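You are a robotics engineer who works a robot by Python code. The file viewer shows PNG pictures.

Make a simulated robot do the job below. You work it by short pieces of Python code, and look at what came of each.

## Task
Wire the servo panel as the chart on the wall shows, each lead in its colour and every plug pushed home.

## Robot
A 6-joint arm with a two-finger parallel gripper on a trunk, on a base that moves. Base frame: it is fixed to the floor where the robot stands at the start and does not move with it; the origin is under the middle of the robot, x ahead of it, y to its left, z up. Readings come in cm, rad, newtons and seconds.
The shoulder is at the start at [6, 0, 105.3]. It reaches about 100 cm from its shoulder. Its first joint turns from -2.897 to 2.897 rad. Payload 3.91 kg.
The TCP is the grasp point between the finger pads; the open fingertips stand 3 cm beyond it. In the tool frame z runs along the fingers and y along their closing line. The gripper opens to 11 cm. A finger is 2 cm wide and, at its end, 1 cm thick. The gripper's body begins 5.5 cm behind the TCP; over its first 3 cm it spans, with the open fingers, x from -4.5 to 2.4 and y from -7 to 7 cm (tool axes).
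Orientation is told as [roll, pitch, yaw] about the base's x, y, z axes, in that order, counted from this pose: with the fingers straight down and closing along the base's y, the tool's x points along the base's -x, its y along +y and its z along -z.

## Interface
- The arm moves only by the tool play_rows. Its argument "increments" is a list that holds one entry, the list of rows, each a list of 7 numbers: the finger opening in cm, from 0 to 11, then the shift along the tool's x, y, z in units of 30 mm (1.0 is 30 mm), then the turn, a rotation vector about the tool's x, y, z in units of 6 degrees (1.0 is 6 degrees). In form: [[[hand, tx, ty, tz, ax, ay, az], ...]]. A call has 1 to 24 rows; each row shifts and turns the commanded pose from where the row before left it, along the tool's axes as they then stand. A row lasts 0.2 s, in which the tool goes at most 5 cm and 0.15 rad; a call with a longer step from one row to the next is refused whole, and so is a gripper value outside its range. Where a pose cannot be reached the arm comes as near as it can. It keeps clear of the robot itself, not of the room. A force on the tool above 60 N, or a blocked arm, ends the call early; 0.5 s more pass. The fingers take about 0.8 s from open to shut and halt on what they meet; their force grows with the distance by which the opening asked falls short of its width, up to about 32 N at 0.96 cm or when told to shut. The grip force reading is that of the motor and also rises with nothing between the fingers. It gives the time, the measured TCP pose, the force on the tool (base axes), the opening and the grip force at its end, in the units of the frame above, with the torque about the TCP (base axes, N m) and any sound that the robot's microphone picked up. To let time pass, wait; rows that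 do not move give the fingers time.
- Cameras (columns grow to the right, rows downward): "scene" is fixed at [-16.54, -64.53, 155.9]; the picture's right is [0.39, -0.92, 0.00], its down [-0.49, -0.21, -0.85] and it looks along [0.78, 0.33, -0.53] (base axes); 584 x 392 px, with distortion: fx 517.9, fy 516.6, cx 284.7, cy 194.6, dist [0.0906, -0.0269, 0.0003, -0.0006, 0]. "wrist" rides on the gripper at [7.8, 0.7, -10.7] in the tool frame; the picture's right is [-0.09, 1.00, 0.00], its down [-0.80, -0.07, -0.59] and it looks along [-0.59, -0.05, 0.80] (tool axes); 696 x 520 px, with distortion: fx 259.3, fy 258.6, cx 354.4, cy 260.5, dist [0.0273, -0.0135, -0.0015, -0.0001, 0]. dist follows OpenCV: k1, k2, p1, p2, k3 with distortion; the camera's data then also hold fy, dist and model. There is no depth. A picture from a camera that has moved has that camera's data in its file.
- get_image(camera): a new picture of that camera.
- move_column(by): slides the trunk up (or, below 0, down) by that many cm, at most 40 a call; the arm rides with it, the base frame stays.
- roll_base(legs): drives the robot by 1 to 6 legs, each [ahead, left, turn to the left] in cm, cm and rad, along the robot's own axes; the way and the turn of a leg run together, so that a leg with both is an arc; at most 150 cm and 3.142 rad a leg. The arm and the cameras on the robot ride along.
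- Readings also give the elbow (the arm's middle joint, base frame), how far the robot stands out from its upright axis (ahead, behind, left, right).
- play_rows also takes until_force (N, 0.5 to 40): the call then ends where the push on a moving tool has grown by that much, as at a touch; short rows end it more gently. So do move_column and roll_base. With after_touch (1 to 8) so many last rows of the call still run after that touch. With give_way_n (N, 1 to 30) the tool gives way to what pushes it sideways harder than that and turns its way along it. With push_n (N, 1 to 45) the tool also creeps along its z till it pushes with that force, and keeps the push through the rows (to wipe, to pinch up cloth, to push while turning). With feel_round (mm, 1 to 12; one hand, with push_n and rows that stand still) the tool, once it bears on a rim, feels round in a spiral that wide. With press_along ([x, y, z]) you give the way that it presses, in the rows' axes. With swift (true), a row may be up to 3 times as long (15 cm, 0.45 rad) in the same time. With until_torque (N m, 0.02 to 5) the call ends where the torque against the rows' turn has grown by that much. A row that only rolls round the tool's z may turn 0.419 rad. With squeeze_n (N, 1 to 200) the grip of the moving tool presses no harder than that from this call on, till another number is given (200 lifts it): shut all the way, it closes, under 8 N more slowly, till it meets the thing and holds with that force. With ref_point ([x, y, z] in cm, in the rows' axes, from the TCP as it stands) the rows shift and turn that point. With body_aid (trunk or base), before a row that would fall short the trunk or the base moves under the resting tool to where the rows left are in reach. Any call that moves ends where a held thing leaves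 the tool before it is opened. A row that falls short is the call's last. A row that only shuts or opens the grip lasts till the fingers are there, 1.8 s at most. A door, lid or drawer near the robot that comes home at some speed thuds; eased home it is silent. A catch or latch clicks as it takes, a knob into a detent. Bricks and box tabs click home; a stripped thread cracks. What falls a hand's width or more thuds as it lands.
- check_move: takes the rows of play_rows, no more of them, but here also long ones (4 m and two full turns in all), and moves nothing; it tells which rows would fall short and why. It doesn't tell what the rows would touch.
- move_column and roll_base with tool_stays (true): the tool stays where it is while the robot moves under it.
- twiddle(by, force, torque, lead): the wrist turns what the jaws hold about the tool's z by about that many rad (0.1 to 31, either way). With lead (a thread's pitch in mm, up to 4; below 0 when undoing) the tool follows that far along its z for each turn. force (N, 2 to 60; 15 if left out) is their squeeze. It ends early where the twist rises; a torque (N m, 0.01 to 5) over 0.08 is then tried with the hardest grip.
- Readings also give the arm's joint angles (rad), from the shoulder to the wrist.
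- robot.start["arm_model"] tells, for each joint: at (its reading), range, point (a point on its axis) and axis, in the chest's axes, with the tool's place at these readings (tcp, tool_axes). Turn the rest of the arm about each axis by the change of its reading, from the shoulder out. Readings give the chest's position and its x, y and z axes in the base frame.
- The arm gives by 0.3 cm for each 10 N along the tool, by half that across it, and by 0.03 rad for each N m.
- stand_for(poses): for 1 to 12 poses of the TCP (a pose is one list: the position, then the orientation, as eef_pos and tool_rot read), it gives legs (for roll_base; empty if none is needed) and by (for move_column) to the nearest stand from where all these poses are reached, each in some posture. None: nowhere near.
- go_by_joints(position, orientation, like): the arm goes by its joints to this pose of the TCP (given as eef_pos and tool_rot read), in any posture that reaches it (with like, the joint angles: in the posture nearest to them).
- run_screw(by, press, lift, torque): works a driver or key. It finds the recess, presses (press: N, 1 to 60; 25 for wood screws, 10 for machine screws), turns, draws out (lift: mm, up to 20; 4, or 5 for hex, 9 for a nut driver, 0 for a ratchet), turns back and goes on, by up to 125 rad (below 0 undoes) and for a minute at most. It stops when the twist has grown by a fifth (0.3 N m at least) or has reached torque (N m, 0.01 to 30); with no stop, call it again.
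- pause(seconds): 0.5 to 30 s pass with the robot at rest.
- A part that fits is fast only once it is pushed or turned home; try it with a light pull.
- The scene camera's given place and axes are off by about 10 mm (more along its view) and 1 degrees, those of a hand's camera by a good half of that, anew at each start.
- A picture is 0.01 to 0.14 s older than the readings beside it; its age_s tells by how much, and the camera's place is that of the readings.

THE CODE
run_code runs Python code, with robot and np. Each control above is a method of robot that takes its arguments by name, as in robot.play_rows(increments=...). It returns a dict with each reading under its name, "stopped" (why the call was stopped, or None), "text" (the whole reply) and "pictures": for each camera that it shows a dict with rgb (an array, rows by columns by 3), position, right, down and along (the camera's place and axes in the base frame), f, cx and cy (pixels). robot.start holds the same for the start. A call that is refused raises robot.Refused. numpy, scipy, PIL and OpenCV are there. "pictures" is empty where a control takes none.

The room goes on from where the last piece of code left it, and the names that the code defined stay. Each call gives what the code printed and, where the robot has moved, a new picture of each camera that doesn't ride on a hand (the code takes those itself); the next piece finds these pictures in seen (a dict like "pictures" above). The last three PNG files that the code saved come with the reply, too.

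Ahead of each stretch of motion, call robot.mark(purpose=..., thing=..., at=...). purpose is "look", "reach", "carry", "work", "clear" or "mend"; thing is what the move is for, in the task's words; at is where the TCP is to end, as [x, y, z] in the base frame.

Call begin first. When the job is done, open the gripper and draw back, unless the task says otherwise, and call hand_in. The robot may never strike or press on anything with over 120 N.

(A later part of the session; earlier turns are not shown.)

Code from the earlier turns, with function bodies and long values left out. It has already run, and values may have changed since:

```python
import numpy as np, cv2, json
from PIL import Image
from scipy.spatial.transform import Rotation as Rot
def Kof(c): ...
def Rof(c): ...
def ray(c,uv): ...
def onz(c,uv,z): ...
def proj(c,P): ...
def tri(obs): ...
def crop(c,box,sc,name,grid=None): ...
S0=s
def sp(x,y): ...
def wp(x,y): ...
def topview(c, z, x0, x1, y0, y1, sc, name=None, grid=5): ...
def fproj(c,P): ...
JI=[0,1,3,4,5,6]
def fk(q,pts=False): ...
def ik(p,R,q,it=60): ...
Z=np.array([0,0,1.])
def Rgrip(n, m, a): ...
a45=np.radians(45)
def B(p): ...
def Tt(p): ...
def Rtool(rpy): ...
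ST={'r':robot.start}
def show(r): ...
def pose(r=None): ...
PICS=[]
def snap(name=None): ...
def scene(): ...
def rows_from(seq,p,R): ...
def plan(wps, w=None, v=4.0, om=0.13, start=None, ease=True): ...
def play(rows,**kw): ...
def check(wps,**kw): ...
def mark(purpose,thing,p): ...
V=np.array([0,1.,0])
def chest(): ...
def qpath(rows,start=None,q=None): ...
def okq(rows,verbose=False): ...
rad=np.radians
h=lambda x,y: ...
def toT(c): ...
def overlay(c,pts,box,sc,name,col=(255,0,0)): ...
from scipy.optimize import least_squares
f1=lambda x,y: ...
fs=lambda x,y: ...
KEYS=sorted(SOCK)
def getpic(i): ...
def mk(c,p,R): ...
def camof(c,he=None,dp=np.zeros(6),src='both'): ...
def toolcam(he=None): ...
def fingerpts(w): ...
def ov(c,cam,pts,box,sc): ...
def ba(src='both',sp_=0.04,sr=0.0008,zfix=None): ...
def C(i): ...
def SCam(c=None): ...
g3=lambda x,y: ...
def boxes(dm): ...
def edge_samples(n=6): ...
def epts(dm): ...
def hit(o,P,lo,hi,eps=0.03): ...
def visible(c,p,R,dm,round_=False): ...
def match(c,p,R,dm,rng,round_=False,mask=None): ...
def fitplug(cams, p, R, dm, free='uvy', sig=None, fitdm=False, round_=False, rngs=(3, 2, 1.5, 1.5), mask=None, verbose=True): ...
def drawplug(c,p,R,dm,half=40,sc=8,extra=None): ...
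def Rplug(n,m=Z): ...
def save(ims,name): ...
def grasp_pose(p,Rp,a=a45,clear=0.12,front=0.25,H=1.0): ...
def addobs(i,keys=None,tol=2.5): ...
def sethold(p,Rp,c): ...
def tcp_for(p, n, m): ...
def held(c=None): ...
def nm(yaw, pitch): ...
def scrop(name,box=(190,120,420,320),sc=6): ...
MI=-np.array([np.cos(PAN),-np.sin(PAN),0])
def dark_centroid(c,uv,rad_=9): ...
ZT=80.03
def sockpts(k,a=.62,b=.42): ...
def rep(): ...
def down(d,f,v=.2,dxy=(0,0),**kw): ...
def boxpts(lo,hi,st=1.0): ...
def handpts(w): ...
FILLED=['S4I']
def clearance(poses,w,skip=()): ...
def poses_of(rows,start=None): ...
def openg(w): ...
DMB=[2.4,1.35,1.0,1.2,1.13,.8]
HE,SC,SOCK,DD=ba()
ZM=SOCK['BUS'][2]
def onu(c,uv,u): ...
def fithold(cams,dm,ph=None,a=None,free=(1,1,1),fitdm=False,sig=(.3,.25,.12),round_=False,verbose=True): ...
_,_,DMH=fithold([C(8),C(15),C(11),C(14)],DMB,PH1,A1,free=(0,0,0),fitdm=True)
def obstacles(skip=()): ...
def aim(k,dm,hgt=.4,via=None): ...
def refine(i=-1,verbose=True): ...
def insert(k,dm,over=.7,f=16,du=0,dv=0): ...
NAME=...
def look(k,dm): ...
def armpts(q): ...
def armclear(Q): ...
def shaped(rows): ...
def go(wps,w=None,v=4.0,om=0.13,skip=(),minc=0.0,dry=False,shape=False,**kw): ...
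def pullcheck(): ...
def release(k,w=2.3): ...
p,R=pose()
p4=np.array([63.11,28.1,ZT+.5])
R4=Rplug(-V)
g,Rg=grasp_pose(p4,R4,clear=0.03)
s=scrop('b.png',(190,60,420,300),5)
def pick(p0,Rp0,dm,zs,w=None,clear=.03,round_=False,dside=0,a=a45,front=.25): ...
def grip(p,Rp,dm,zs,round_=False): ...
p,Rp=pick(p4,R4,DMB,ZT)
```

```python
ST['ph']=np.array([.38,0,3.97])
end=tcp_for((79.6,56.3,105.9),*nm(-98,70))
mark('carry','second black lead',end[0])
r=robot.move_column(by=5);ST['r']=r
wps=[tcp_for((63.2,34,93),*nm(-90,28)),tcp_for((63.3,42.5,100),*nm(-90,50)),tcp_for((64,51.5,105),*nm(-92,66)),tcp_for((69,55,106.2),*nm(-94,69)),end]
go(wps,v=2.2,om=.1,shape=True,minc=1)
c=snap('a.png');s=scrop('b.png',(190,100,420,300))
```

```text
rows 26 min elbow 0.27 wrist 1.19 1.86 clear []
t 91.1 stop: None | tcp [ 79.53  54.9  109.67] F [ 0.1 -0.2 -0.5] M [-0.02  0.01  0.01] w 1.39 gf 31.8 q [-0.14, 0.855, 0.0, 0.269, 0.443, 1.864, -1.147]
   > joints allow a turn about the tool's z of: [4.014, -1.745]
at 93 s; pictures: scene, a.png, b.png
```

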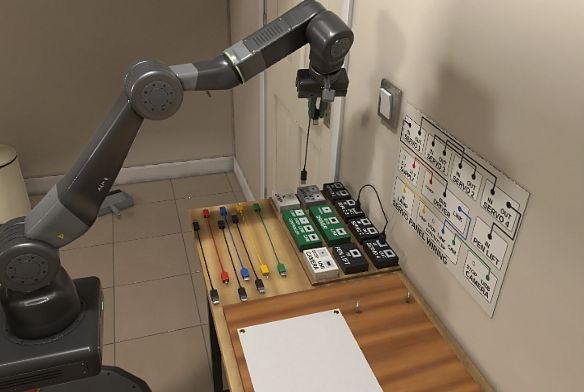

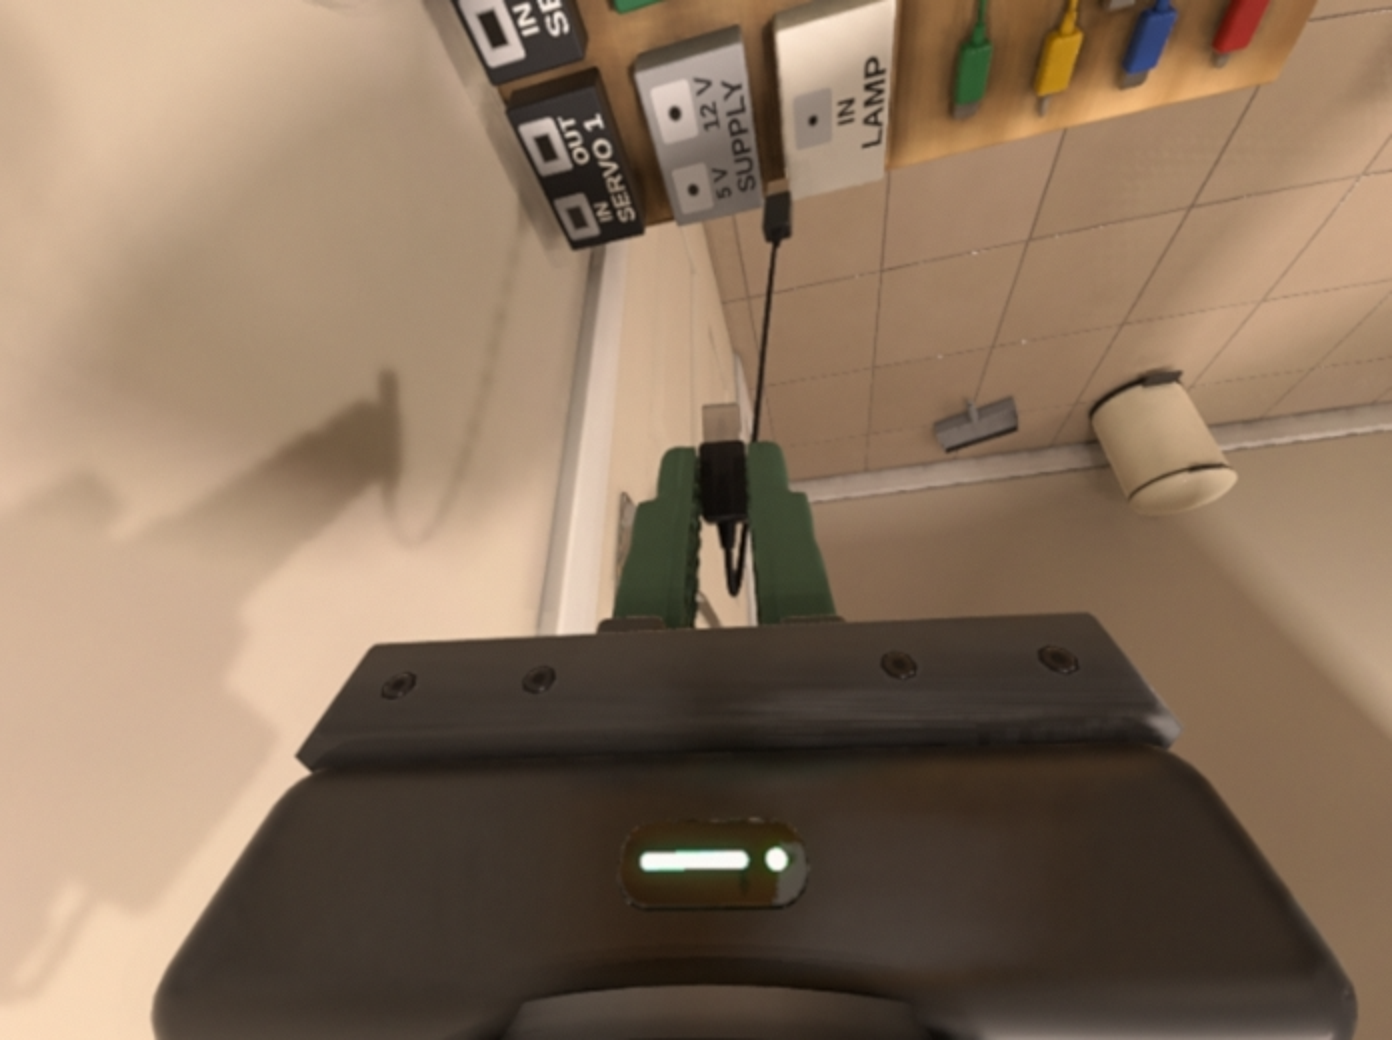

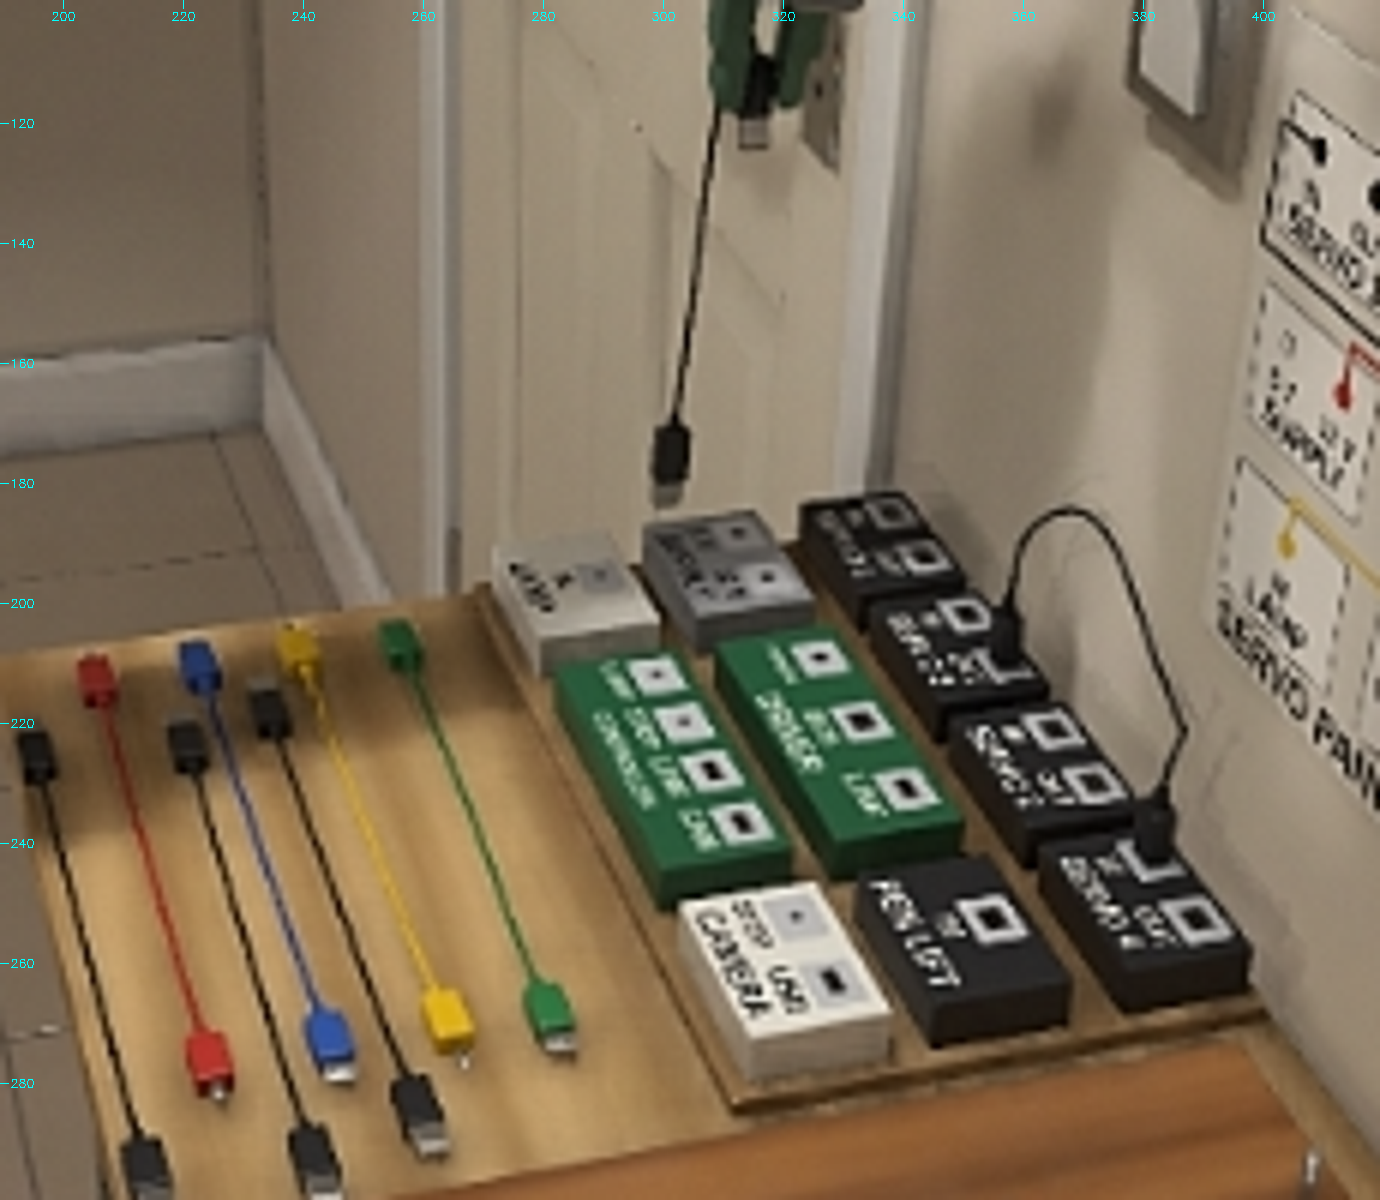

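```python
snap();c=C(-1);s=SCam(scene())
crop(c,(340,60,430,150),8,'a.png',10);crop(s,(285,155,335,205),14,'b.png',10)
save([np.array(Image.open('a.png'))[:700,:700],np.array(Image.open('b.png'))],'c.png')
```

```text
at 94 s; pictures: a.png, b.png, c.png
```

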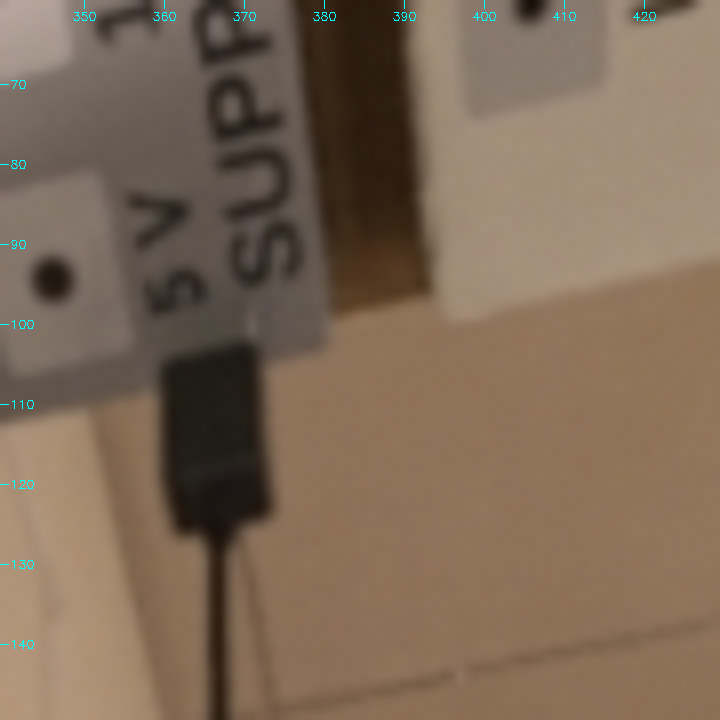

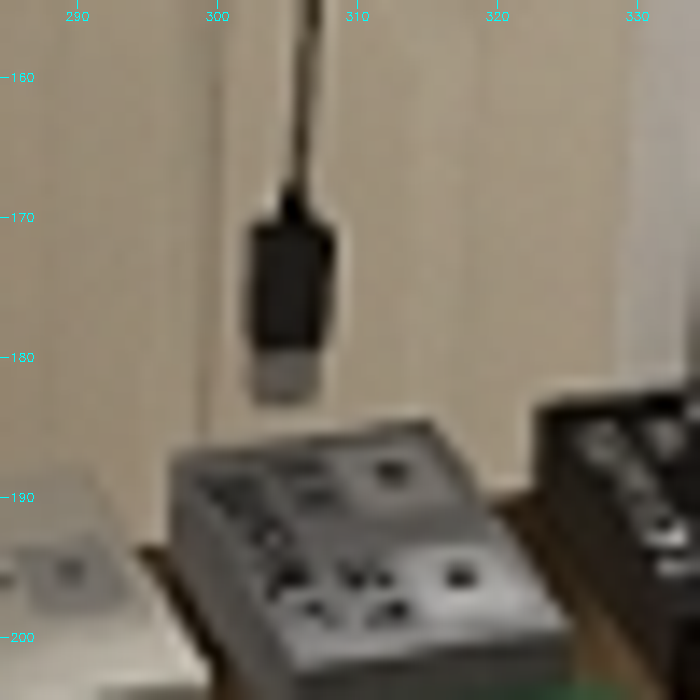

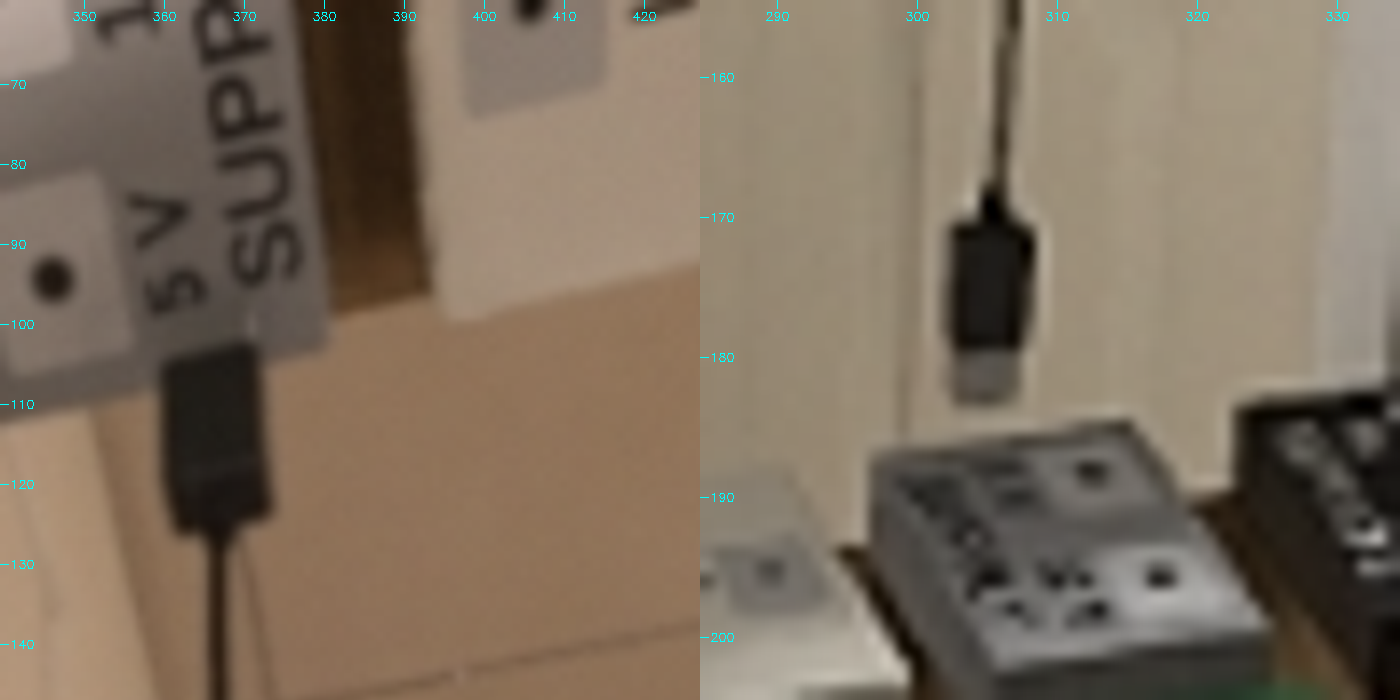

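```python
print(tri([(c,(365.5,103.3)),(s,(305,179.3))]))
k='S2O'
mark('carry','black plug to SERVO 2 OUT',tcp_for(SOCK[k]+[0,0,1.7],-Z,MI)[0])
wps=[tcp_for((80.3,56.3,103.8),*nm(-98,70)),tcp_for((80.3,50.5,101.3),*nm(-100,70)),tcp_for((80.3,44.5,96.8),*nm(-112,72)),tcp_for((81,40,91.8),*nm(-145,80)),tcp_for(SOCK[k]+[-4,0,5],*nm(-174,88)),tcp_for(SOCK[k]+[-1.2,0,3.4],-Z,MI)]
go(wps,v=1.7,om=.11,minc=.5)
c=snap('a.png');s=scrop('b.png',(280,150,420,280),9)
ph,a,_=fithold([C(-1)],DMH,sig=(.2,.1,.03))
```

```text
(array([79.32667022, 60.15843634, 86.79493374]), [array([0.5, 0.2]), array([0.2, 0.1])])
rows 23 min elbow 0.29 wrist 0.4 1.84 clear []
t 99.2 stop: None | tcp [85.06 37.93 90.21] F [-0.2  1.6 -0.4] M [-0.   -0.04  0.  ] w 1.39 gf 31.9 q [-0.023, 0.756, 0.0, 1.192, -0.016, 0.405, 0.019]
   > joints allow a turn about the tool's z of: [2.967, -2.967]
hold fit: along,up,pitch,side [-0.01   0.091 -0.012 -0.013] sd [0.021 0.06  0.017 0.005] mad 0.04 n 53
at 99 s; pictures: scene, a.png, b.png
```

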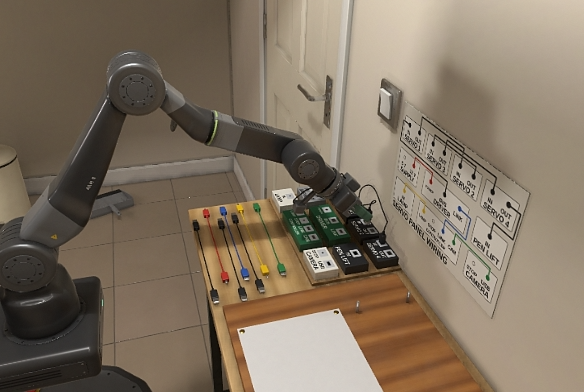

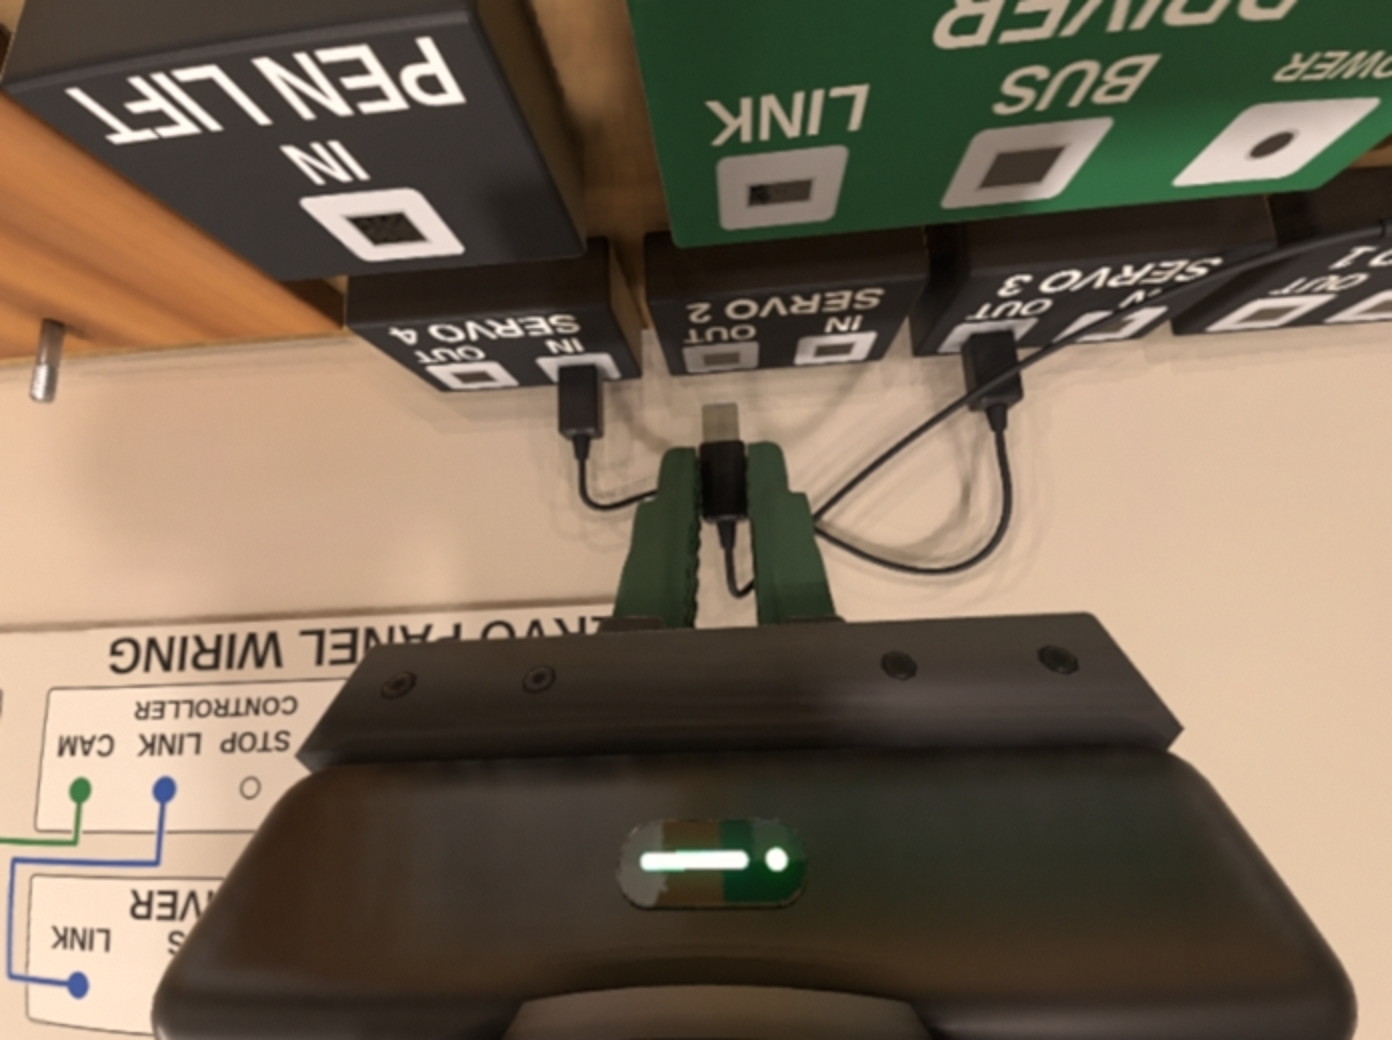

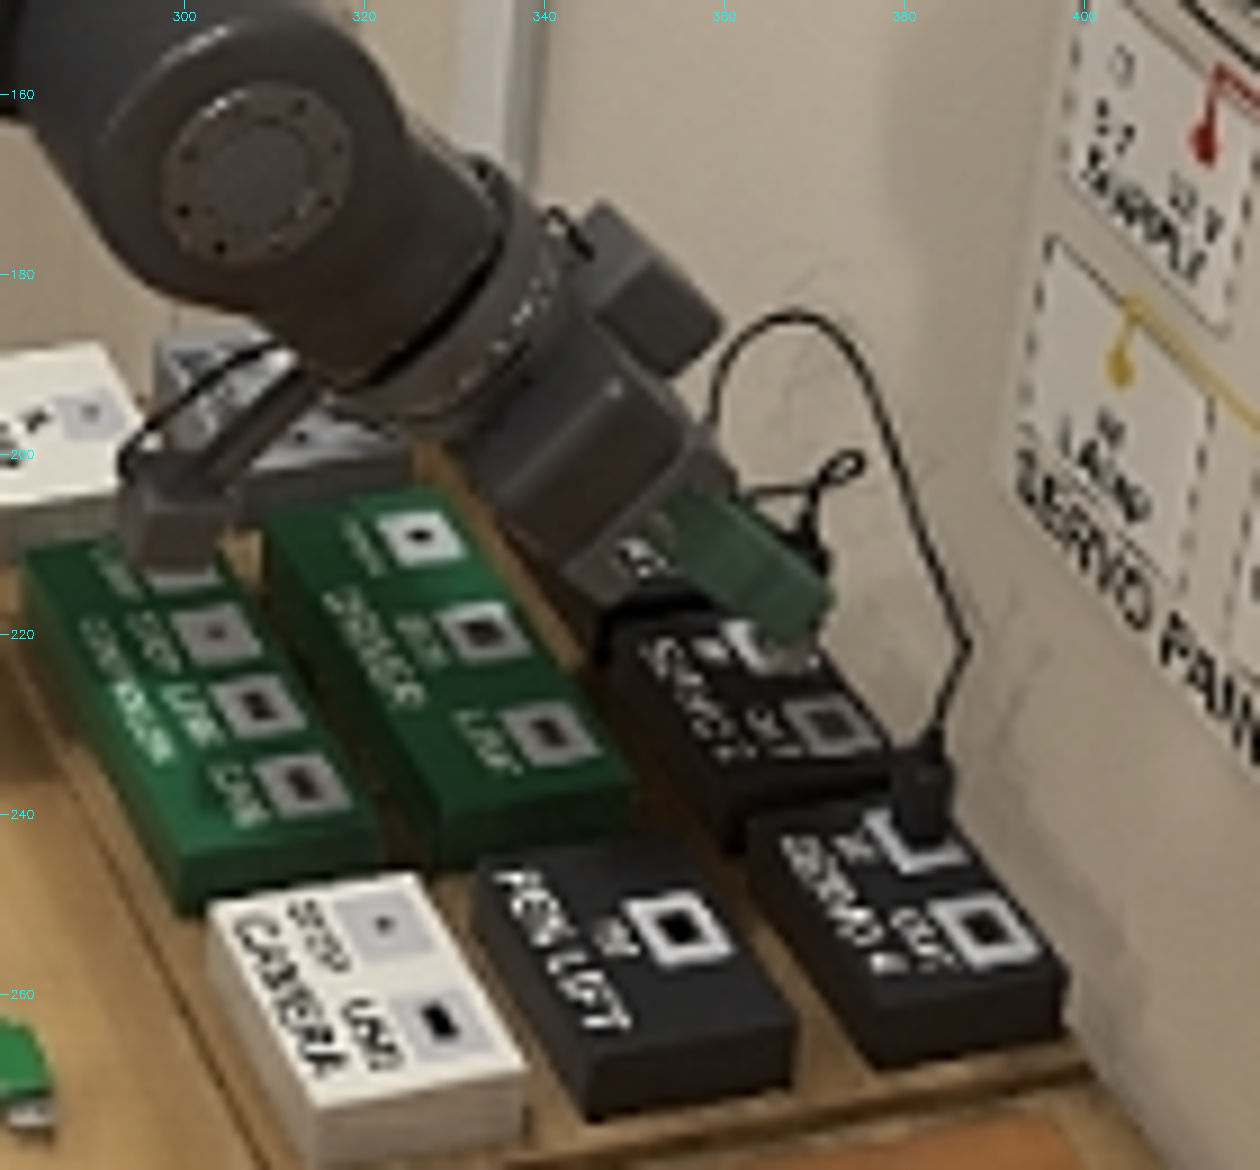

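```python
ST['ph']=np.array([ph[0],0,ph[2]]);ST['a']=rad(45)
aim(k,DMH)
r=insert(k,DMH);look(k,DMH)
```

```text
rows 3 min elbow 1.15 wrist 0.39 0.4 clear []
t 100.2 stop: None | tcp [86.74 38.16 88.23] F [ 0.2  0.1 -0.2] M [-0.01 -0.02  0.03] w 1.39 gf 32.1 q [-0.026, 0.81, 0.0, 1.155, -0.035, 0.393, 0.044]
   > joints allow a turn about the tool's z of: [2.967, -2.967]
aim error [0.02 0.05 1.76] nose [-0.002 -0.001 -1.   ]
refine 5 [-0.013  0.004 -0.029] mad 0.14
error [0.01 0.06 1.73]
t 104.8 stop: None | tcp [86.61 38.09 86.5 ] F [-3.9  0.1 15.2] M [ 0.05 -0.24  0.  ] w 1.39 gf 31.5 q [-0.024, 0.834, 0.0, 1.175, -0.033, 0.333, 0.042]
   > joints allow a turn about the tool's z of: [2.967, -2.967]
   > heard: snap
   plug face [89.11 38.07 83.47] above socket 0.02 nose [ 0.015 -0.002 -1.   ]
at 105 s; pictures: scene, c.png
```

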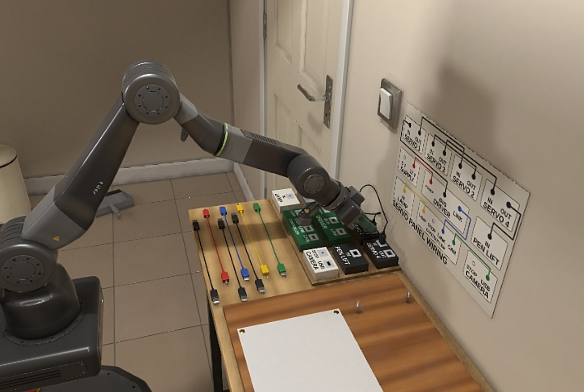

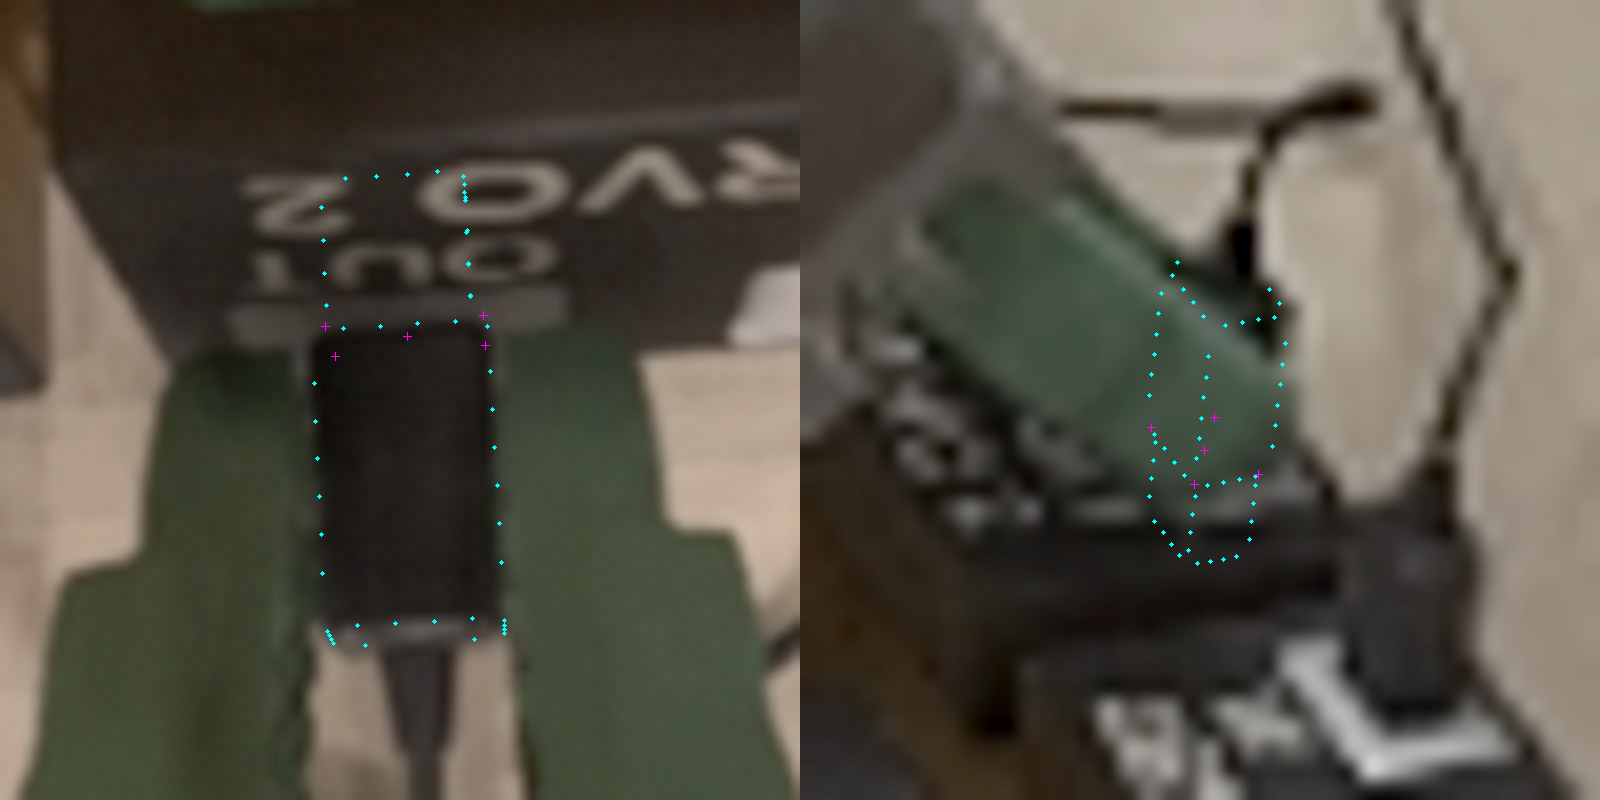

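```python
def pullcheck(d=1.0):
    p,R=pose()
    r=play(rows_from([(p+Z*x,R,0) for x in (d*.5,d,d,d)],p,R));rep()
    return r
r=pullcheck()
release('S2O')
p,R=pose()
pf=np.array([80.3,58.5,ZM+.5]);Rf=Rplug(nm(98,0)[0])
g,Rg=grasp_pose(pf,Rf,clear=.05)
mark('reach','free plug of the second black lead',g)
go([(p-4.5*R[:,2],R),((79,47,94),Rgrip(*nm(138,52),a45)),(g+[-.5,-.5,3.8],Rg)],w=2.8,minc=.5,skip=['S2O'])
c=snap('a.png');s=scrop('b.png',(190,100,420,300))
```

```text
t 105.6 stop: None | tcp [86.73 38.08 86.49] F [-4.5  0.7 -1.3] M [ 0.03  0.18 -0.01] w 1.39 gf 31.7 q [-0.024, 0.833, 0.0, 1.159, -0.026, 0.372, 0.035]
   > mean force: [-2.78, 4.54, -1.57]
   > joints allow a turn about the tool's z of: [2.967, -2.967]
   plug face [89.15 38.07 83.4 ] above socket -0.05 nose [-0.01   0.001 -1.   ]
t 106.8 stop: None | tcp [86.73 38.12 86.53] F [-0.7  0.3  0.1] M [-0.    0.04  0.  ] w 2.29 gf 0.1 q [-0.024, 0.833, 0.0, 1.161, -0.028, 0.374, 0.037]
   > mean force: [-0.66, -0.4, -0.62]
   > joints allow a turn about the tool's z of: [2.967, -2.967]
rows 19 min elbow 0.58 wrist 0.38 1.68 clear []
t 111.2 stop: None | tcp [80.21 54.97 90.28] F [ 0.5 -0.3  0.6] M [-0.01 -0.03  0.02] w 2.78 gf 0.1 q [-0.031, 0.993, 0.0, 0.606, 0.782, 1.635, 1.459]
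   > joints allow a turn about the tool's z of: [1.396, -4.363]
at 111 s; pictures: scene, a.png, b.png
```

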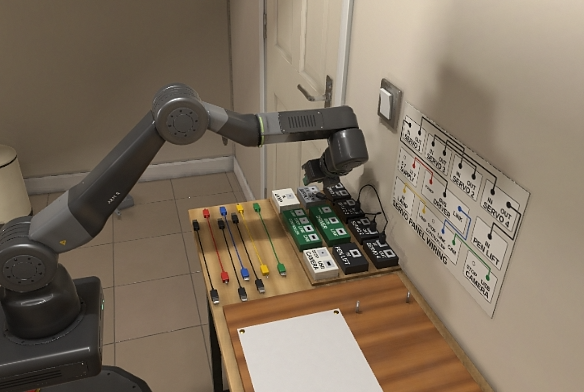

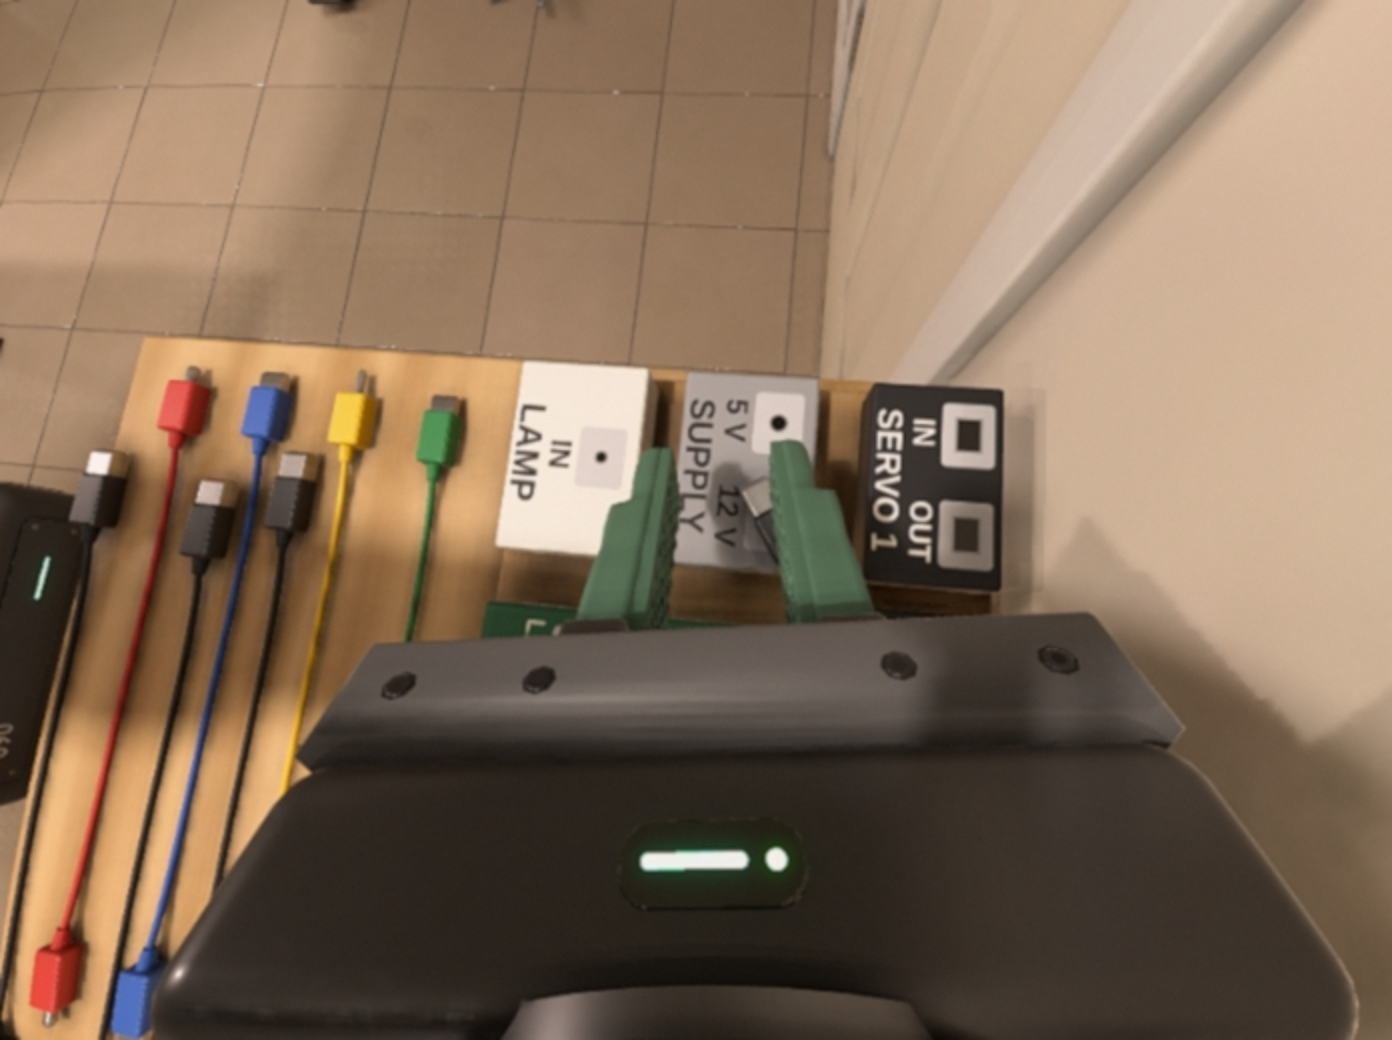

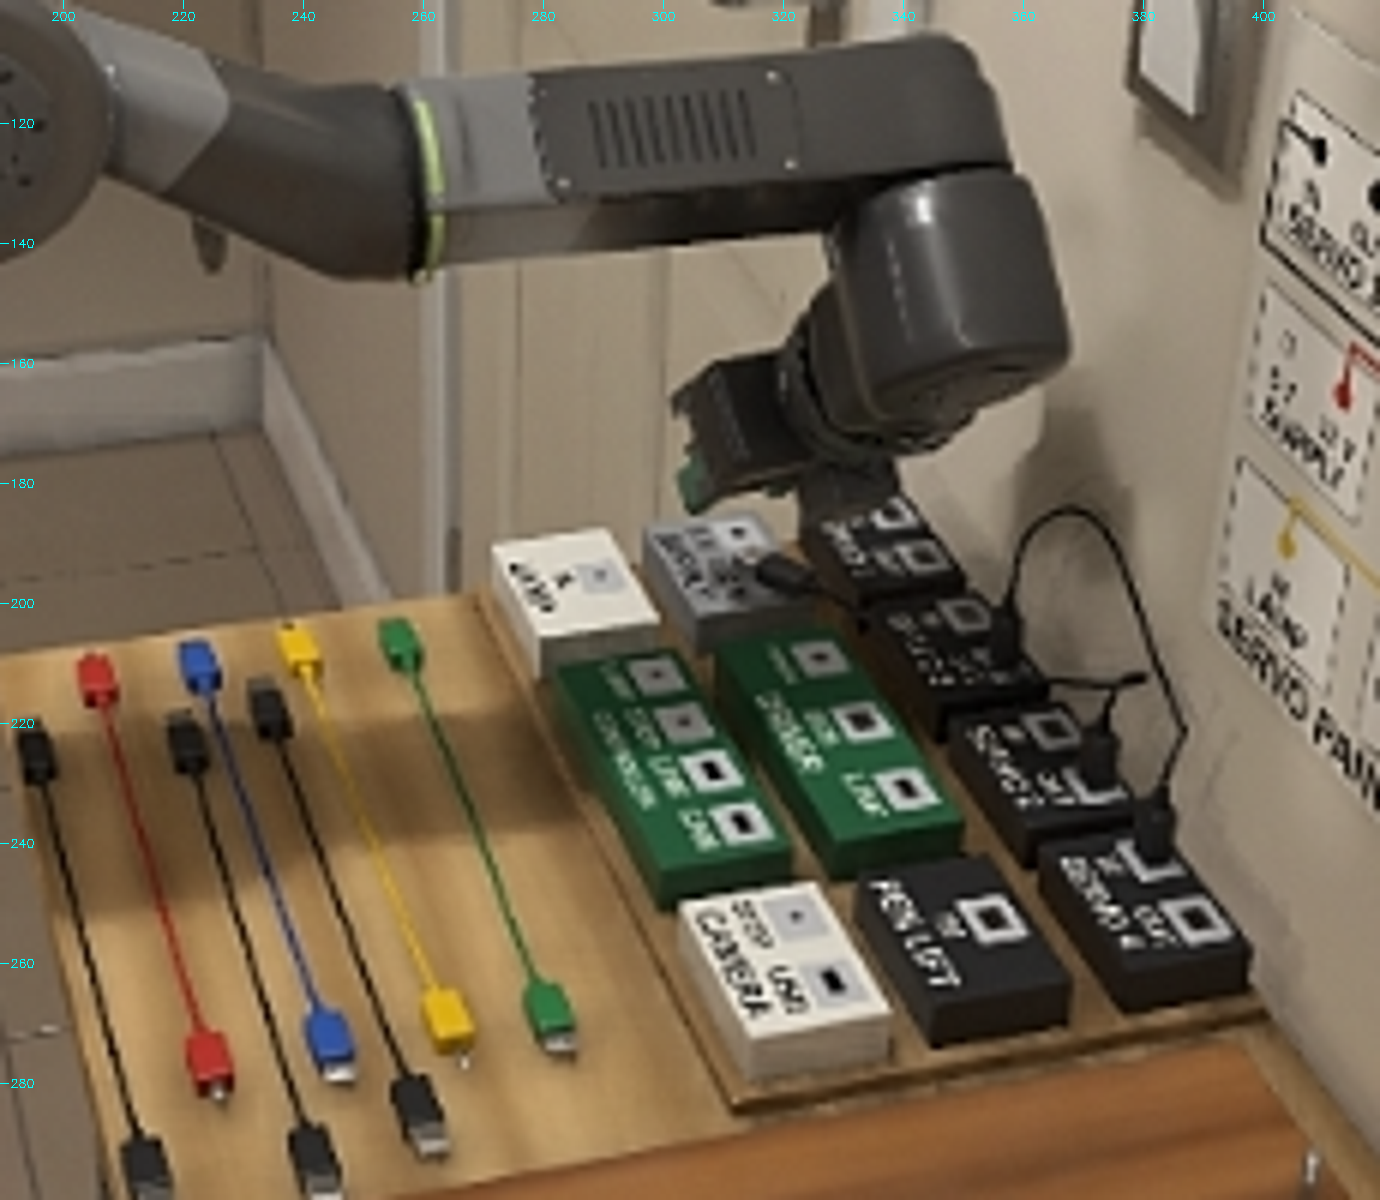

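```python
c=refine()
P=onz(c,h(762,513),ZM+1)-Z*.5;print(P)
pf,Rf,_=fitplug([c,s],P,Rplug(nm(122,0)[0]),DMB,'uvy')
pf2,Rf2,_=fitplug([c,s],pf,Rf,DMB,'uvzypr')
def hdg(R): return np.degrees(np.arctan2(R[1,0],R[0,0]))
print(hdg(Rf))
save([drawplug(c,pf,Rf,DMB,35,10),drawplug(s,pf,Rf,DMB,14,25)],'c.png')
```

```text
refine 2 [0.027 0.041 0.021] mad 0.32
[81.31950776 56.477205   83.95103145]
plug [81.42 56.47 83.95] nose [-0.645  0.764  0.   ] wide [-0.764 -0.645  0.   ] n 73 mad 0.23 sd [0.02  0.021 0.02 ] 
plug [81.43 56.54 83.98] nose [-0.687  0.72   0.101] wide [-0.726 -0.672 -0.148] n 69 mad 0.15 sd [0.037 0.041 0.046 0.03  0.042 0.065] 
130.19538644881098
at 111 s; pictures: c.png
```

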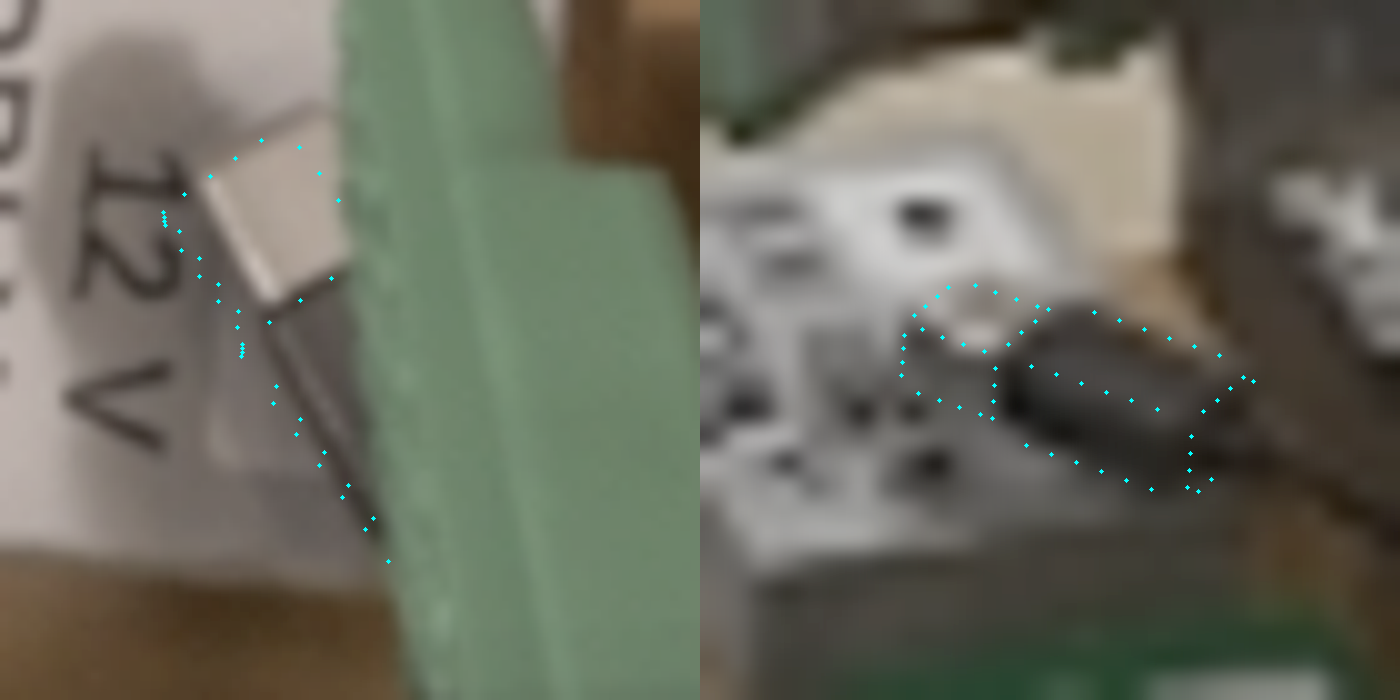

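```python
def skew_pose(pf,Rf,hd,dm,sc=-2.2,clear=.0,side=.15):
    n=nm(hd,0)[0];l=np.array([n[1],-n[0],0])
    cs=[pf-dm[0]*Rf[:,0]+s*dm[1]/2*Rf[:,1] for s in (-1,1)]
    lat=[(x-pf)@l for x in cs];j=int(np.argmax(np.abs(lat)));sg=np.sign(lat[j])
    s_c=(cs[j]-pf)@n
    F0=pf+n*max(0,s_c-sc)+l*sg*side
    w=2*(abs(lat[j])-side+.35)
    g,Rg=grasp_pose(F0,Rplug(n),clear=clear,H=dm[2]);return g,Rg,w,F0
pf=np.array([81.55,56.6,ZM+.5]);Rf=Rplug(nm(129,0)[0])
g,Rg,w,F0=skew_pose(pf,Rf,100,DMB);print(g,w)
go([(g+Z*1.7,Rg)],w=round(w,1),v=1.5,minc=.3)
snap();c=refine()
pf,Rf,_=fitplug([c],pf,Rf,DMB,'uvy');print(hdg(Rf))
pf2,Rf2,_=fitplug([c,s],pf,Rf,DMB,'uvzypr')
save([drawplug(c,pf,Rf,DMB,45,8),drawplug(c,pf2,Rf2,DMB,45,8)],'c.png')
```

```text
[82.15793536 54.01604282 86.27945857] 3.9078227818205775
rows 4 min elbow 0.49 wrist 1.64 1.69 clear [(0.62, 3, ('forearm', 'switch'))]
t 112.5 stop: None | tcp [82.21 53.88 87.89] F [ 0.8 -0.1  0.7] M [ 0.02 -0.02 -0.04] w 3.88 gf 0.1 q [-0.017, 1.086, 0.0, 0.49, 0.778, 1.686, 1.445]
   > joints allow a turn about the tool's z of: [1.571, -4.363]
refine 4 [0.053 0.046 0.065] mad 0.35
plug [81.54 56.63 83.95] nose [-0.571  0.821  0.   ] wide [-0.821 -0.571  0.   ] n 47 mad 0.21 sd [0.01  0.012 0.008] 
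124.84670585605758
plug [81.54 56.65 83.86] nose [-0.568  0.823  0.004] wide [-0.822 -0.567 -0.056] n 88 mad 0.22 sd [0.021 0.025 0.035 0.01  0.028 0.055]
at 112 s; pictures: scene, c.png
```

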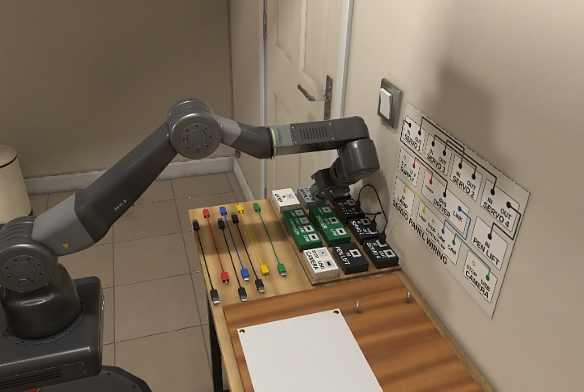

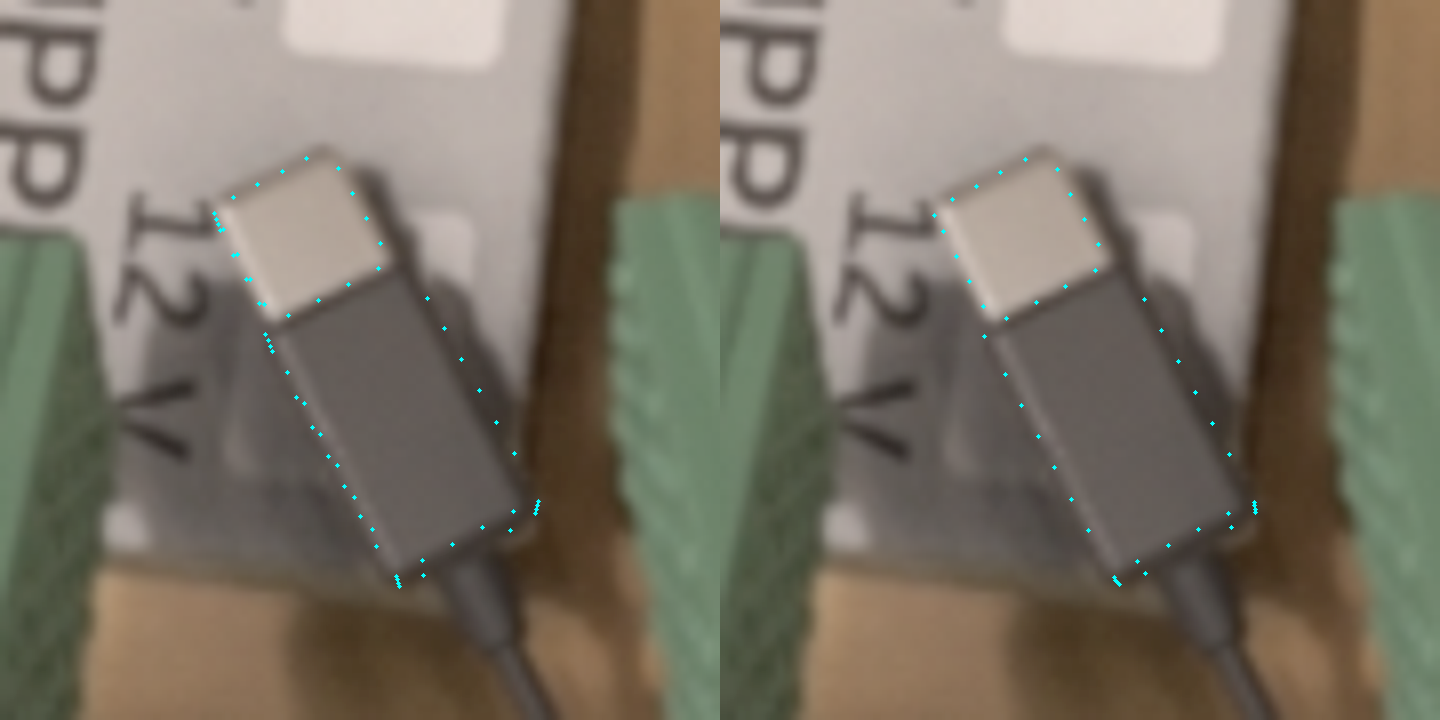

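```python
def skew_grip(pf,Rf,hd,dm,zs,sc=-2.15,clear=.02,round_=False,wend=1.9):
    c=C(-1);g,Rg,w,F0=skew_pose(pf,Rf,hd,dm,sc=sc,clear=clear)
    rows=plan([(g,Rg)],v=.7,start=(c['tp2'],c['tR2']));assert okq(rows)
    play(rows,until_force=3)
    w0=ST['w'];ws=np.linspace(w0,wend,int(np.ceil((w0-wend)/.5))+1)[1:]
    play([[float(x),0,0,0,0,0,0] for x in ws])
    snap();c=refine()
    n=nm(hd,0)[0];best=None
    for ds in (-.3,0,.3,.6):
        try:
            p,Rp,_=fitplug([c],F0+ds*n,Rplug(n),dm,'uvy',round_=round_,verbose=False)
        except Exception: continue
        m=match(c,p,Rp,dm,1.5,round_);e=np.abs(((fproj(c,epts(dm)@Rp.T+p)-m[1])*m[2]).sum(1));sco=(m[3]*np.exp(-e**2/.5))[m[0]].sum()
        if best is None or sco>best[0]: best=(sco,p,Rp)
    _,p,Rp=best
    print('plug',p.round(2),hdg(Rp).round(1),'in tool',(c['tR2'].T@(p-c['tp2'])).round(2))
    save([drawplug(c,p,Rp,dm,45,8)],'c.png');return p,Rp
p,Rp=skew_grip(pf,Rf,100,DMB,ZM)
```

```text
t 113.7 stop: None | tcp [82.2  54.04 86.25] F [-0.1  0.8  0.4] M [ 0.01 -0.02  0.  ] w 3.88 gf 0.0 q [-0.017, 1.1, 0.0, 0.506, 0.777, 1.67, 1.419]
   > joints allow a turn about the tool's z of: [1.571, -4.363]
t 115.0 stop: None | tcp [82.16 54.05 86.2 ] F [ 1.   0.6 -0.2] M [0.02 0.01 0.02] w 1.89 gf 0.2 q [-0.019, 1.096, 0.0, 0.513, 0.773, 1.663, 1.414]
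   > mean force: [0.01, -0.13, 0.11]
   > joints allow a turn about the tool's z of: [1.571, -4.363]
refine 3 [-0.041 -0.03   0.072] mad 0.41
plug [81.56 56.91 83.95] 104.4 in tool [ 0.49 -0.04  3.8 ]
at 115 s; pictures: scene, c.png
```

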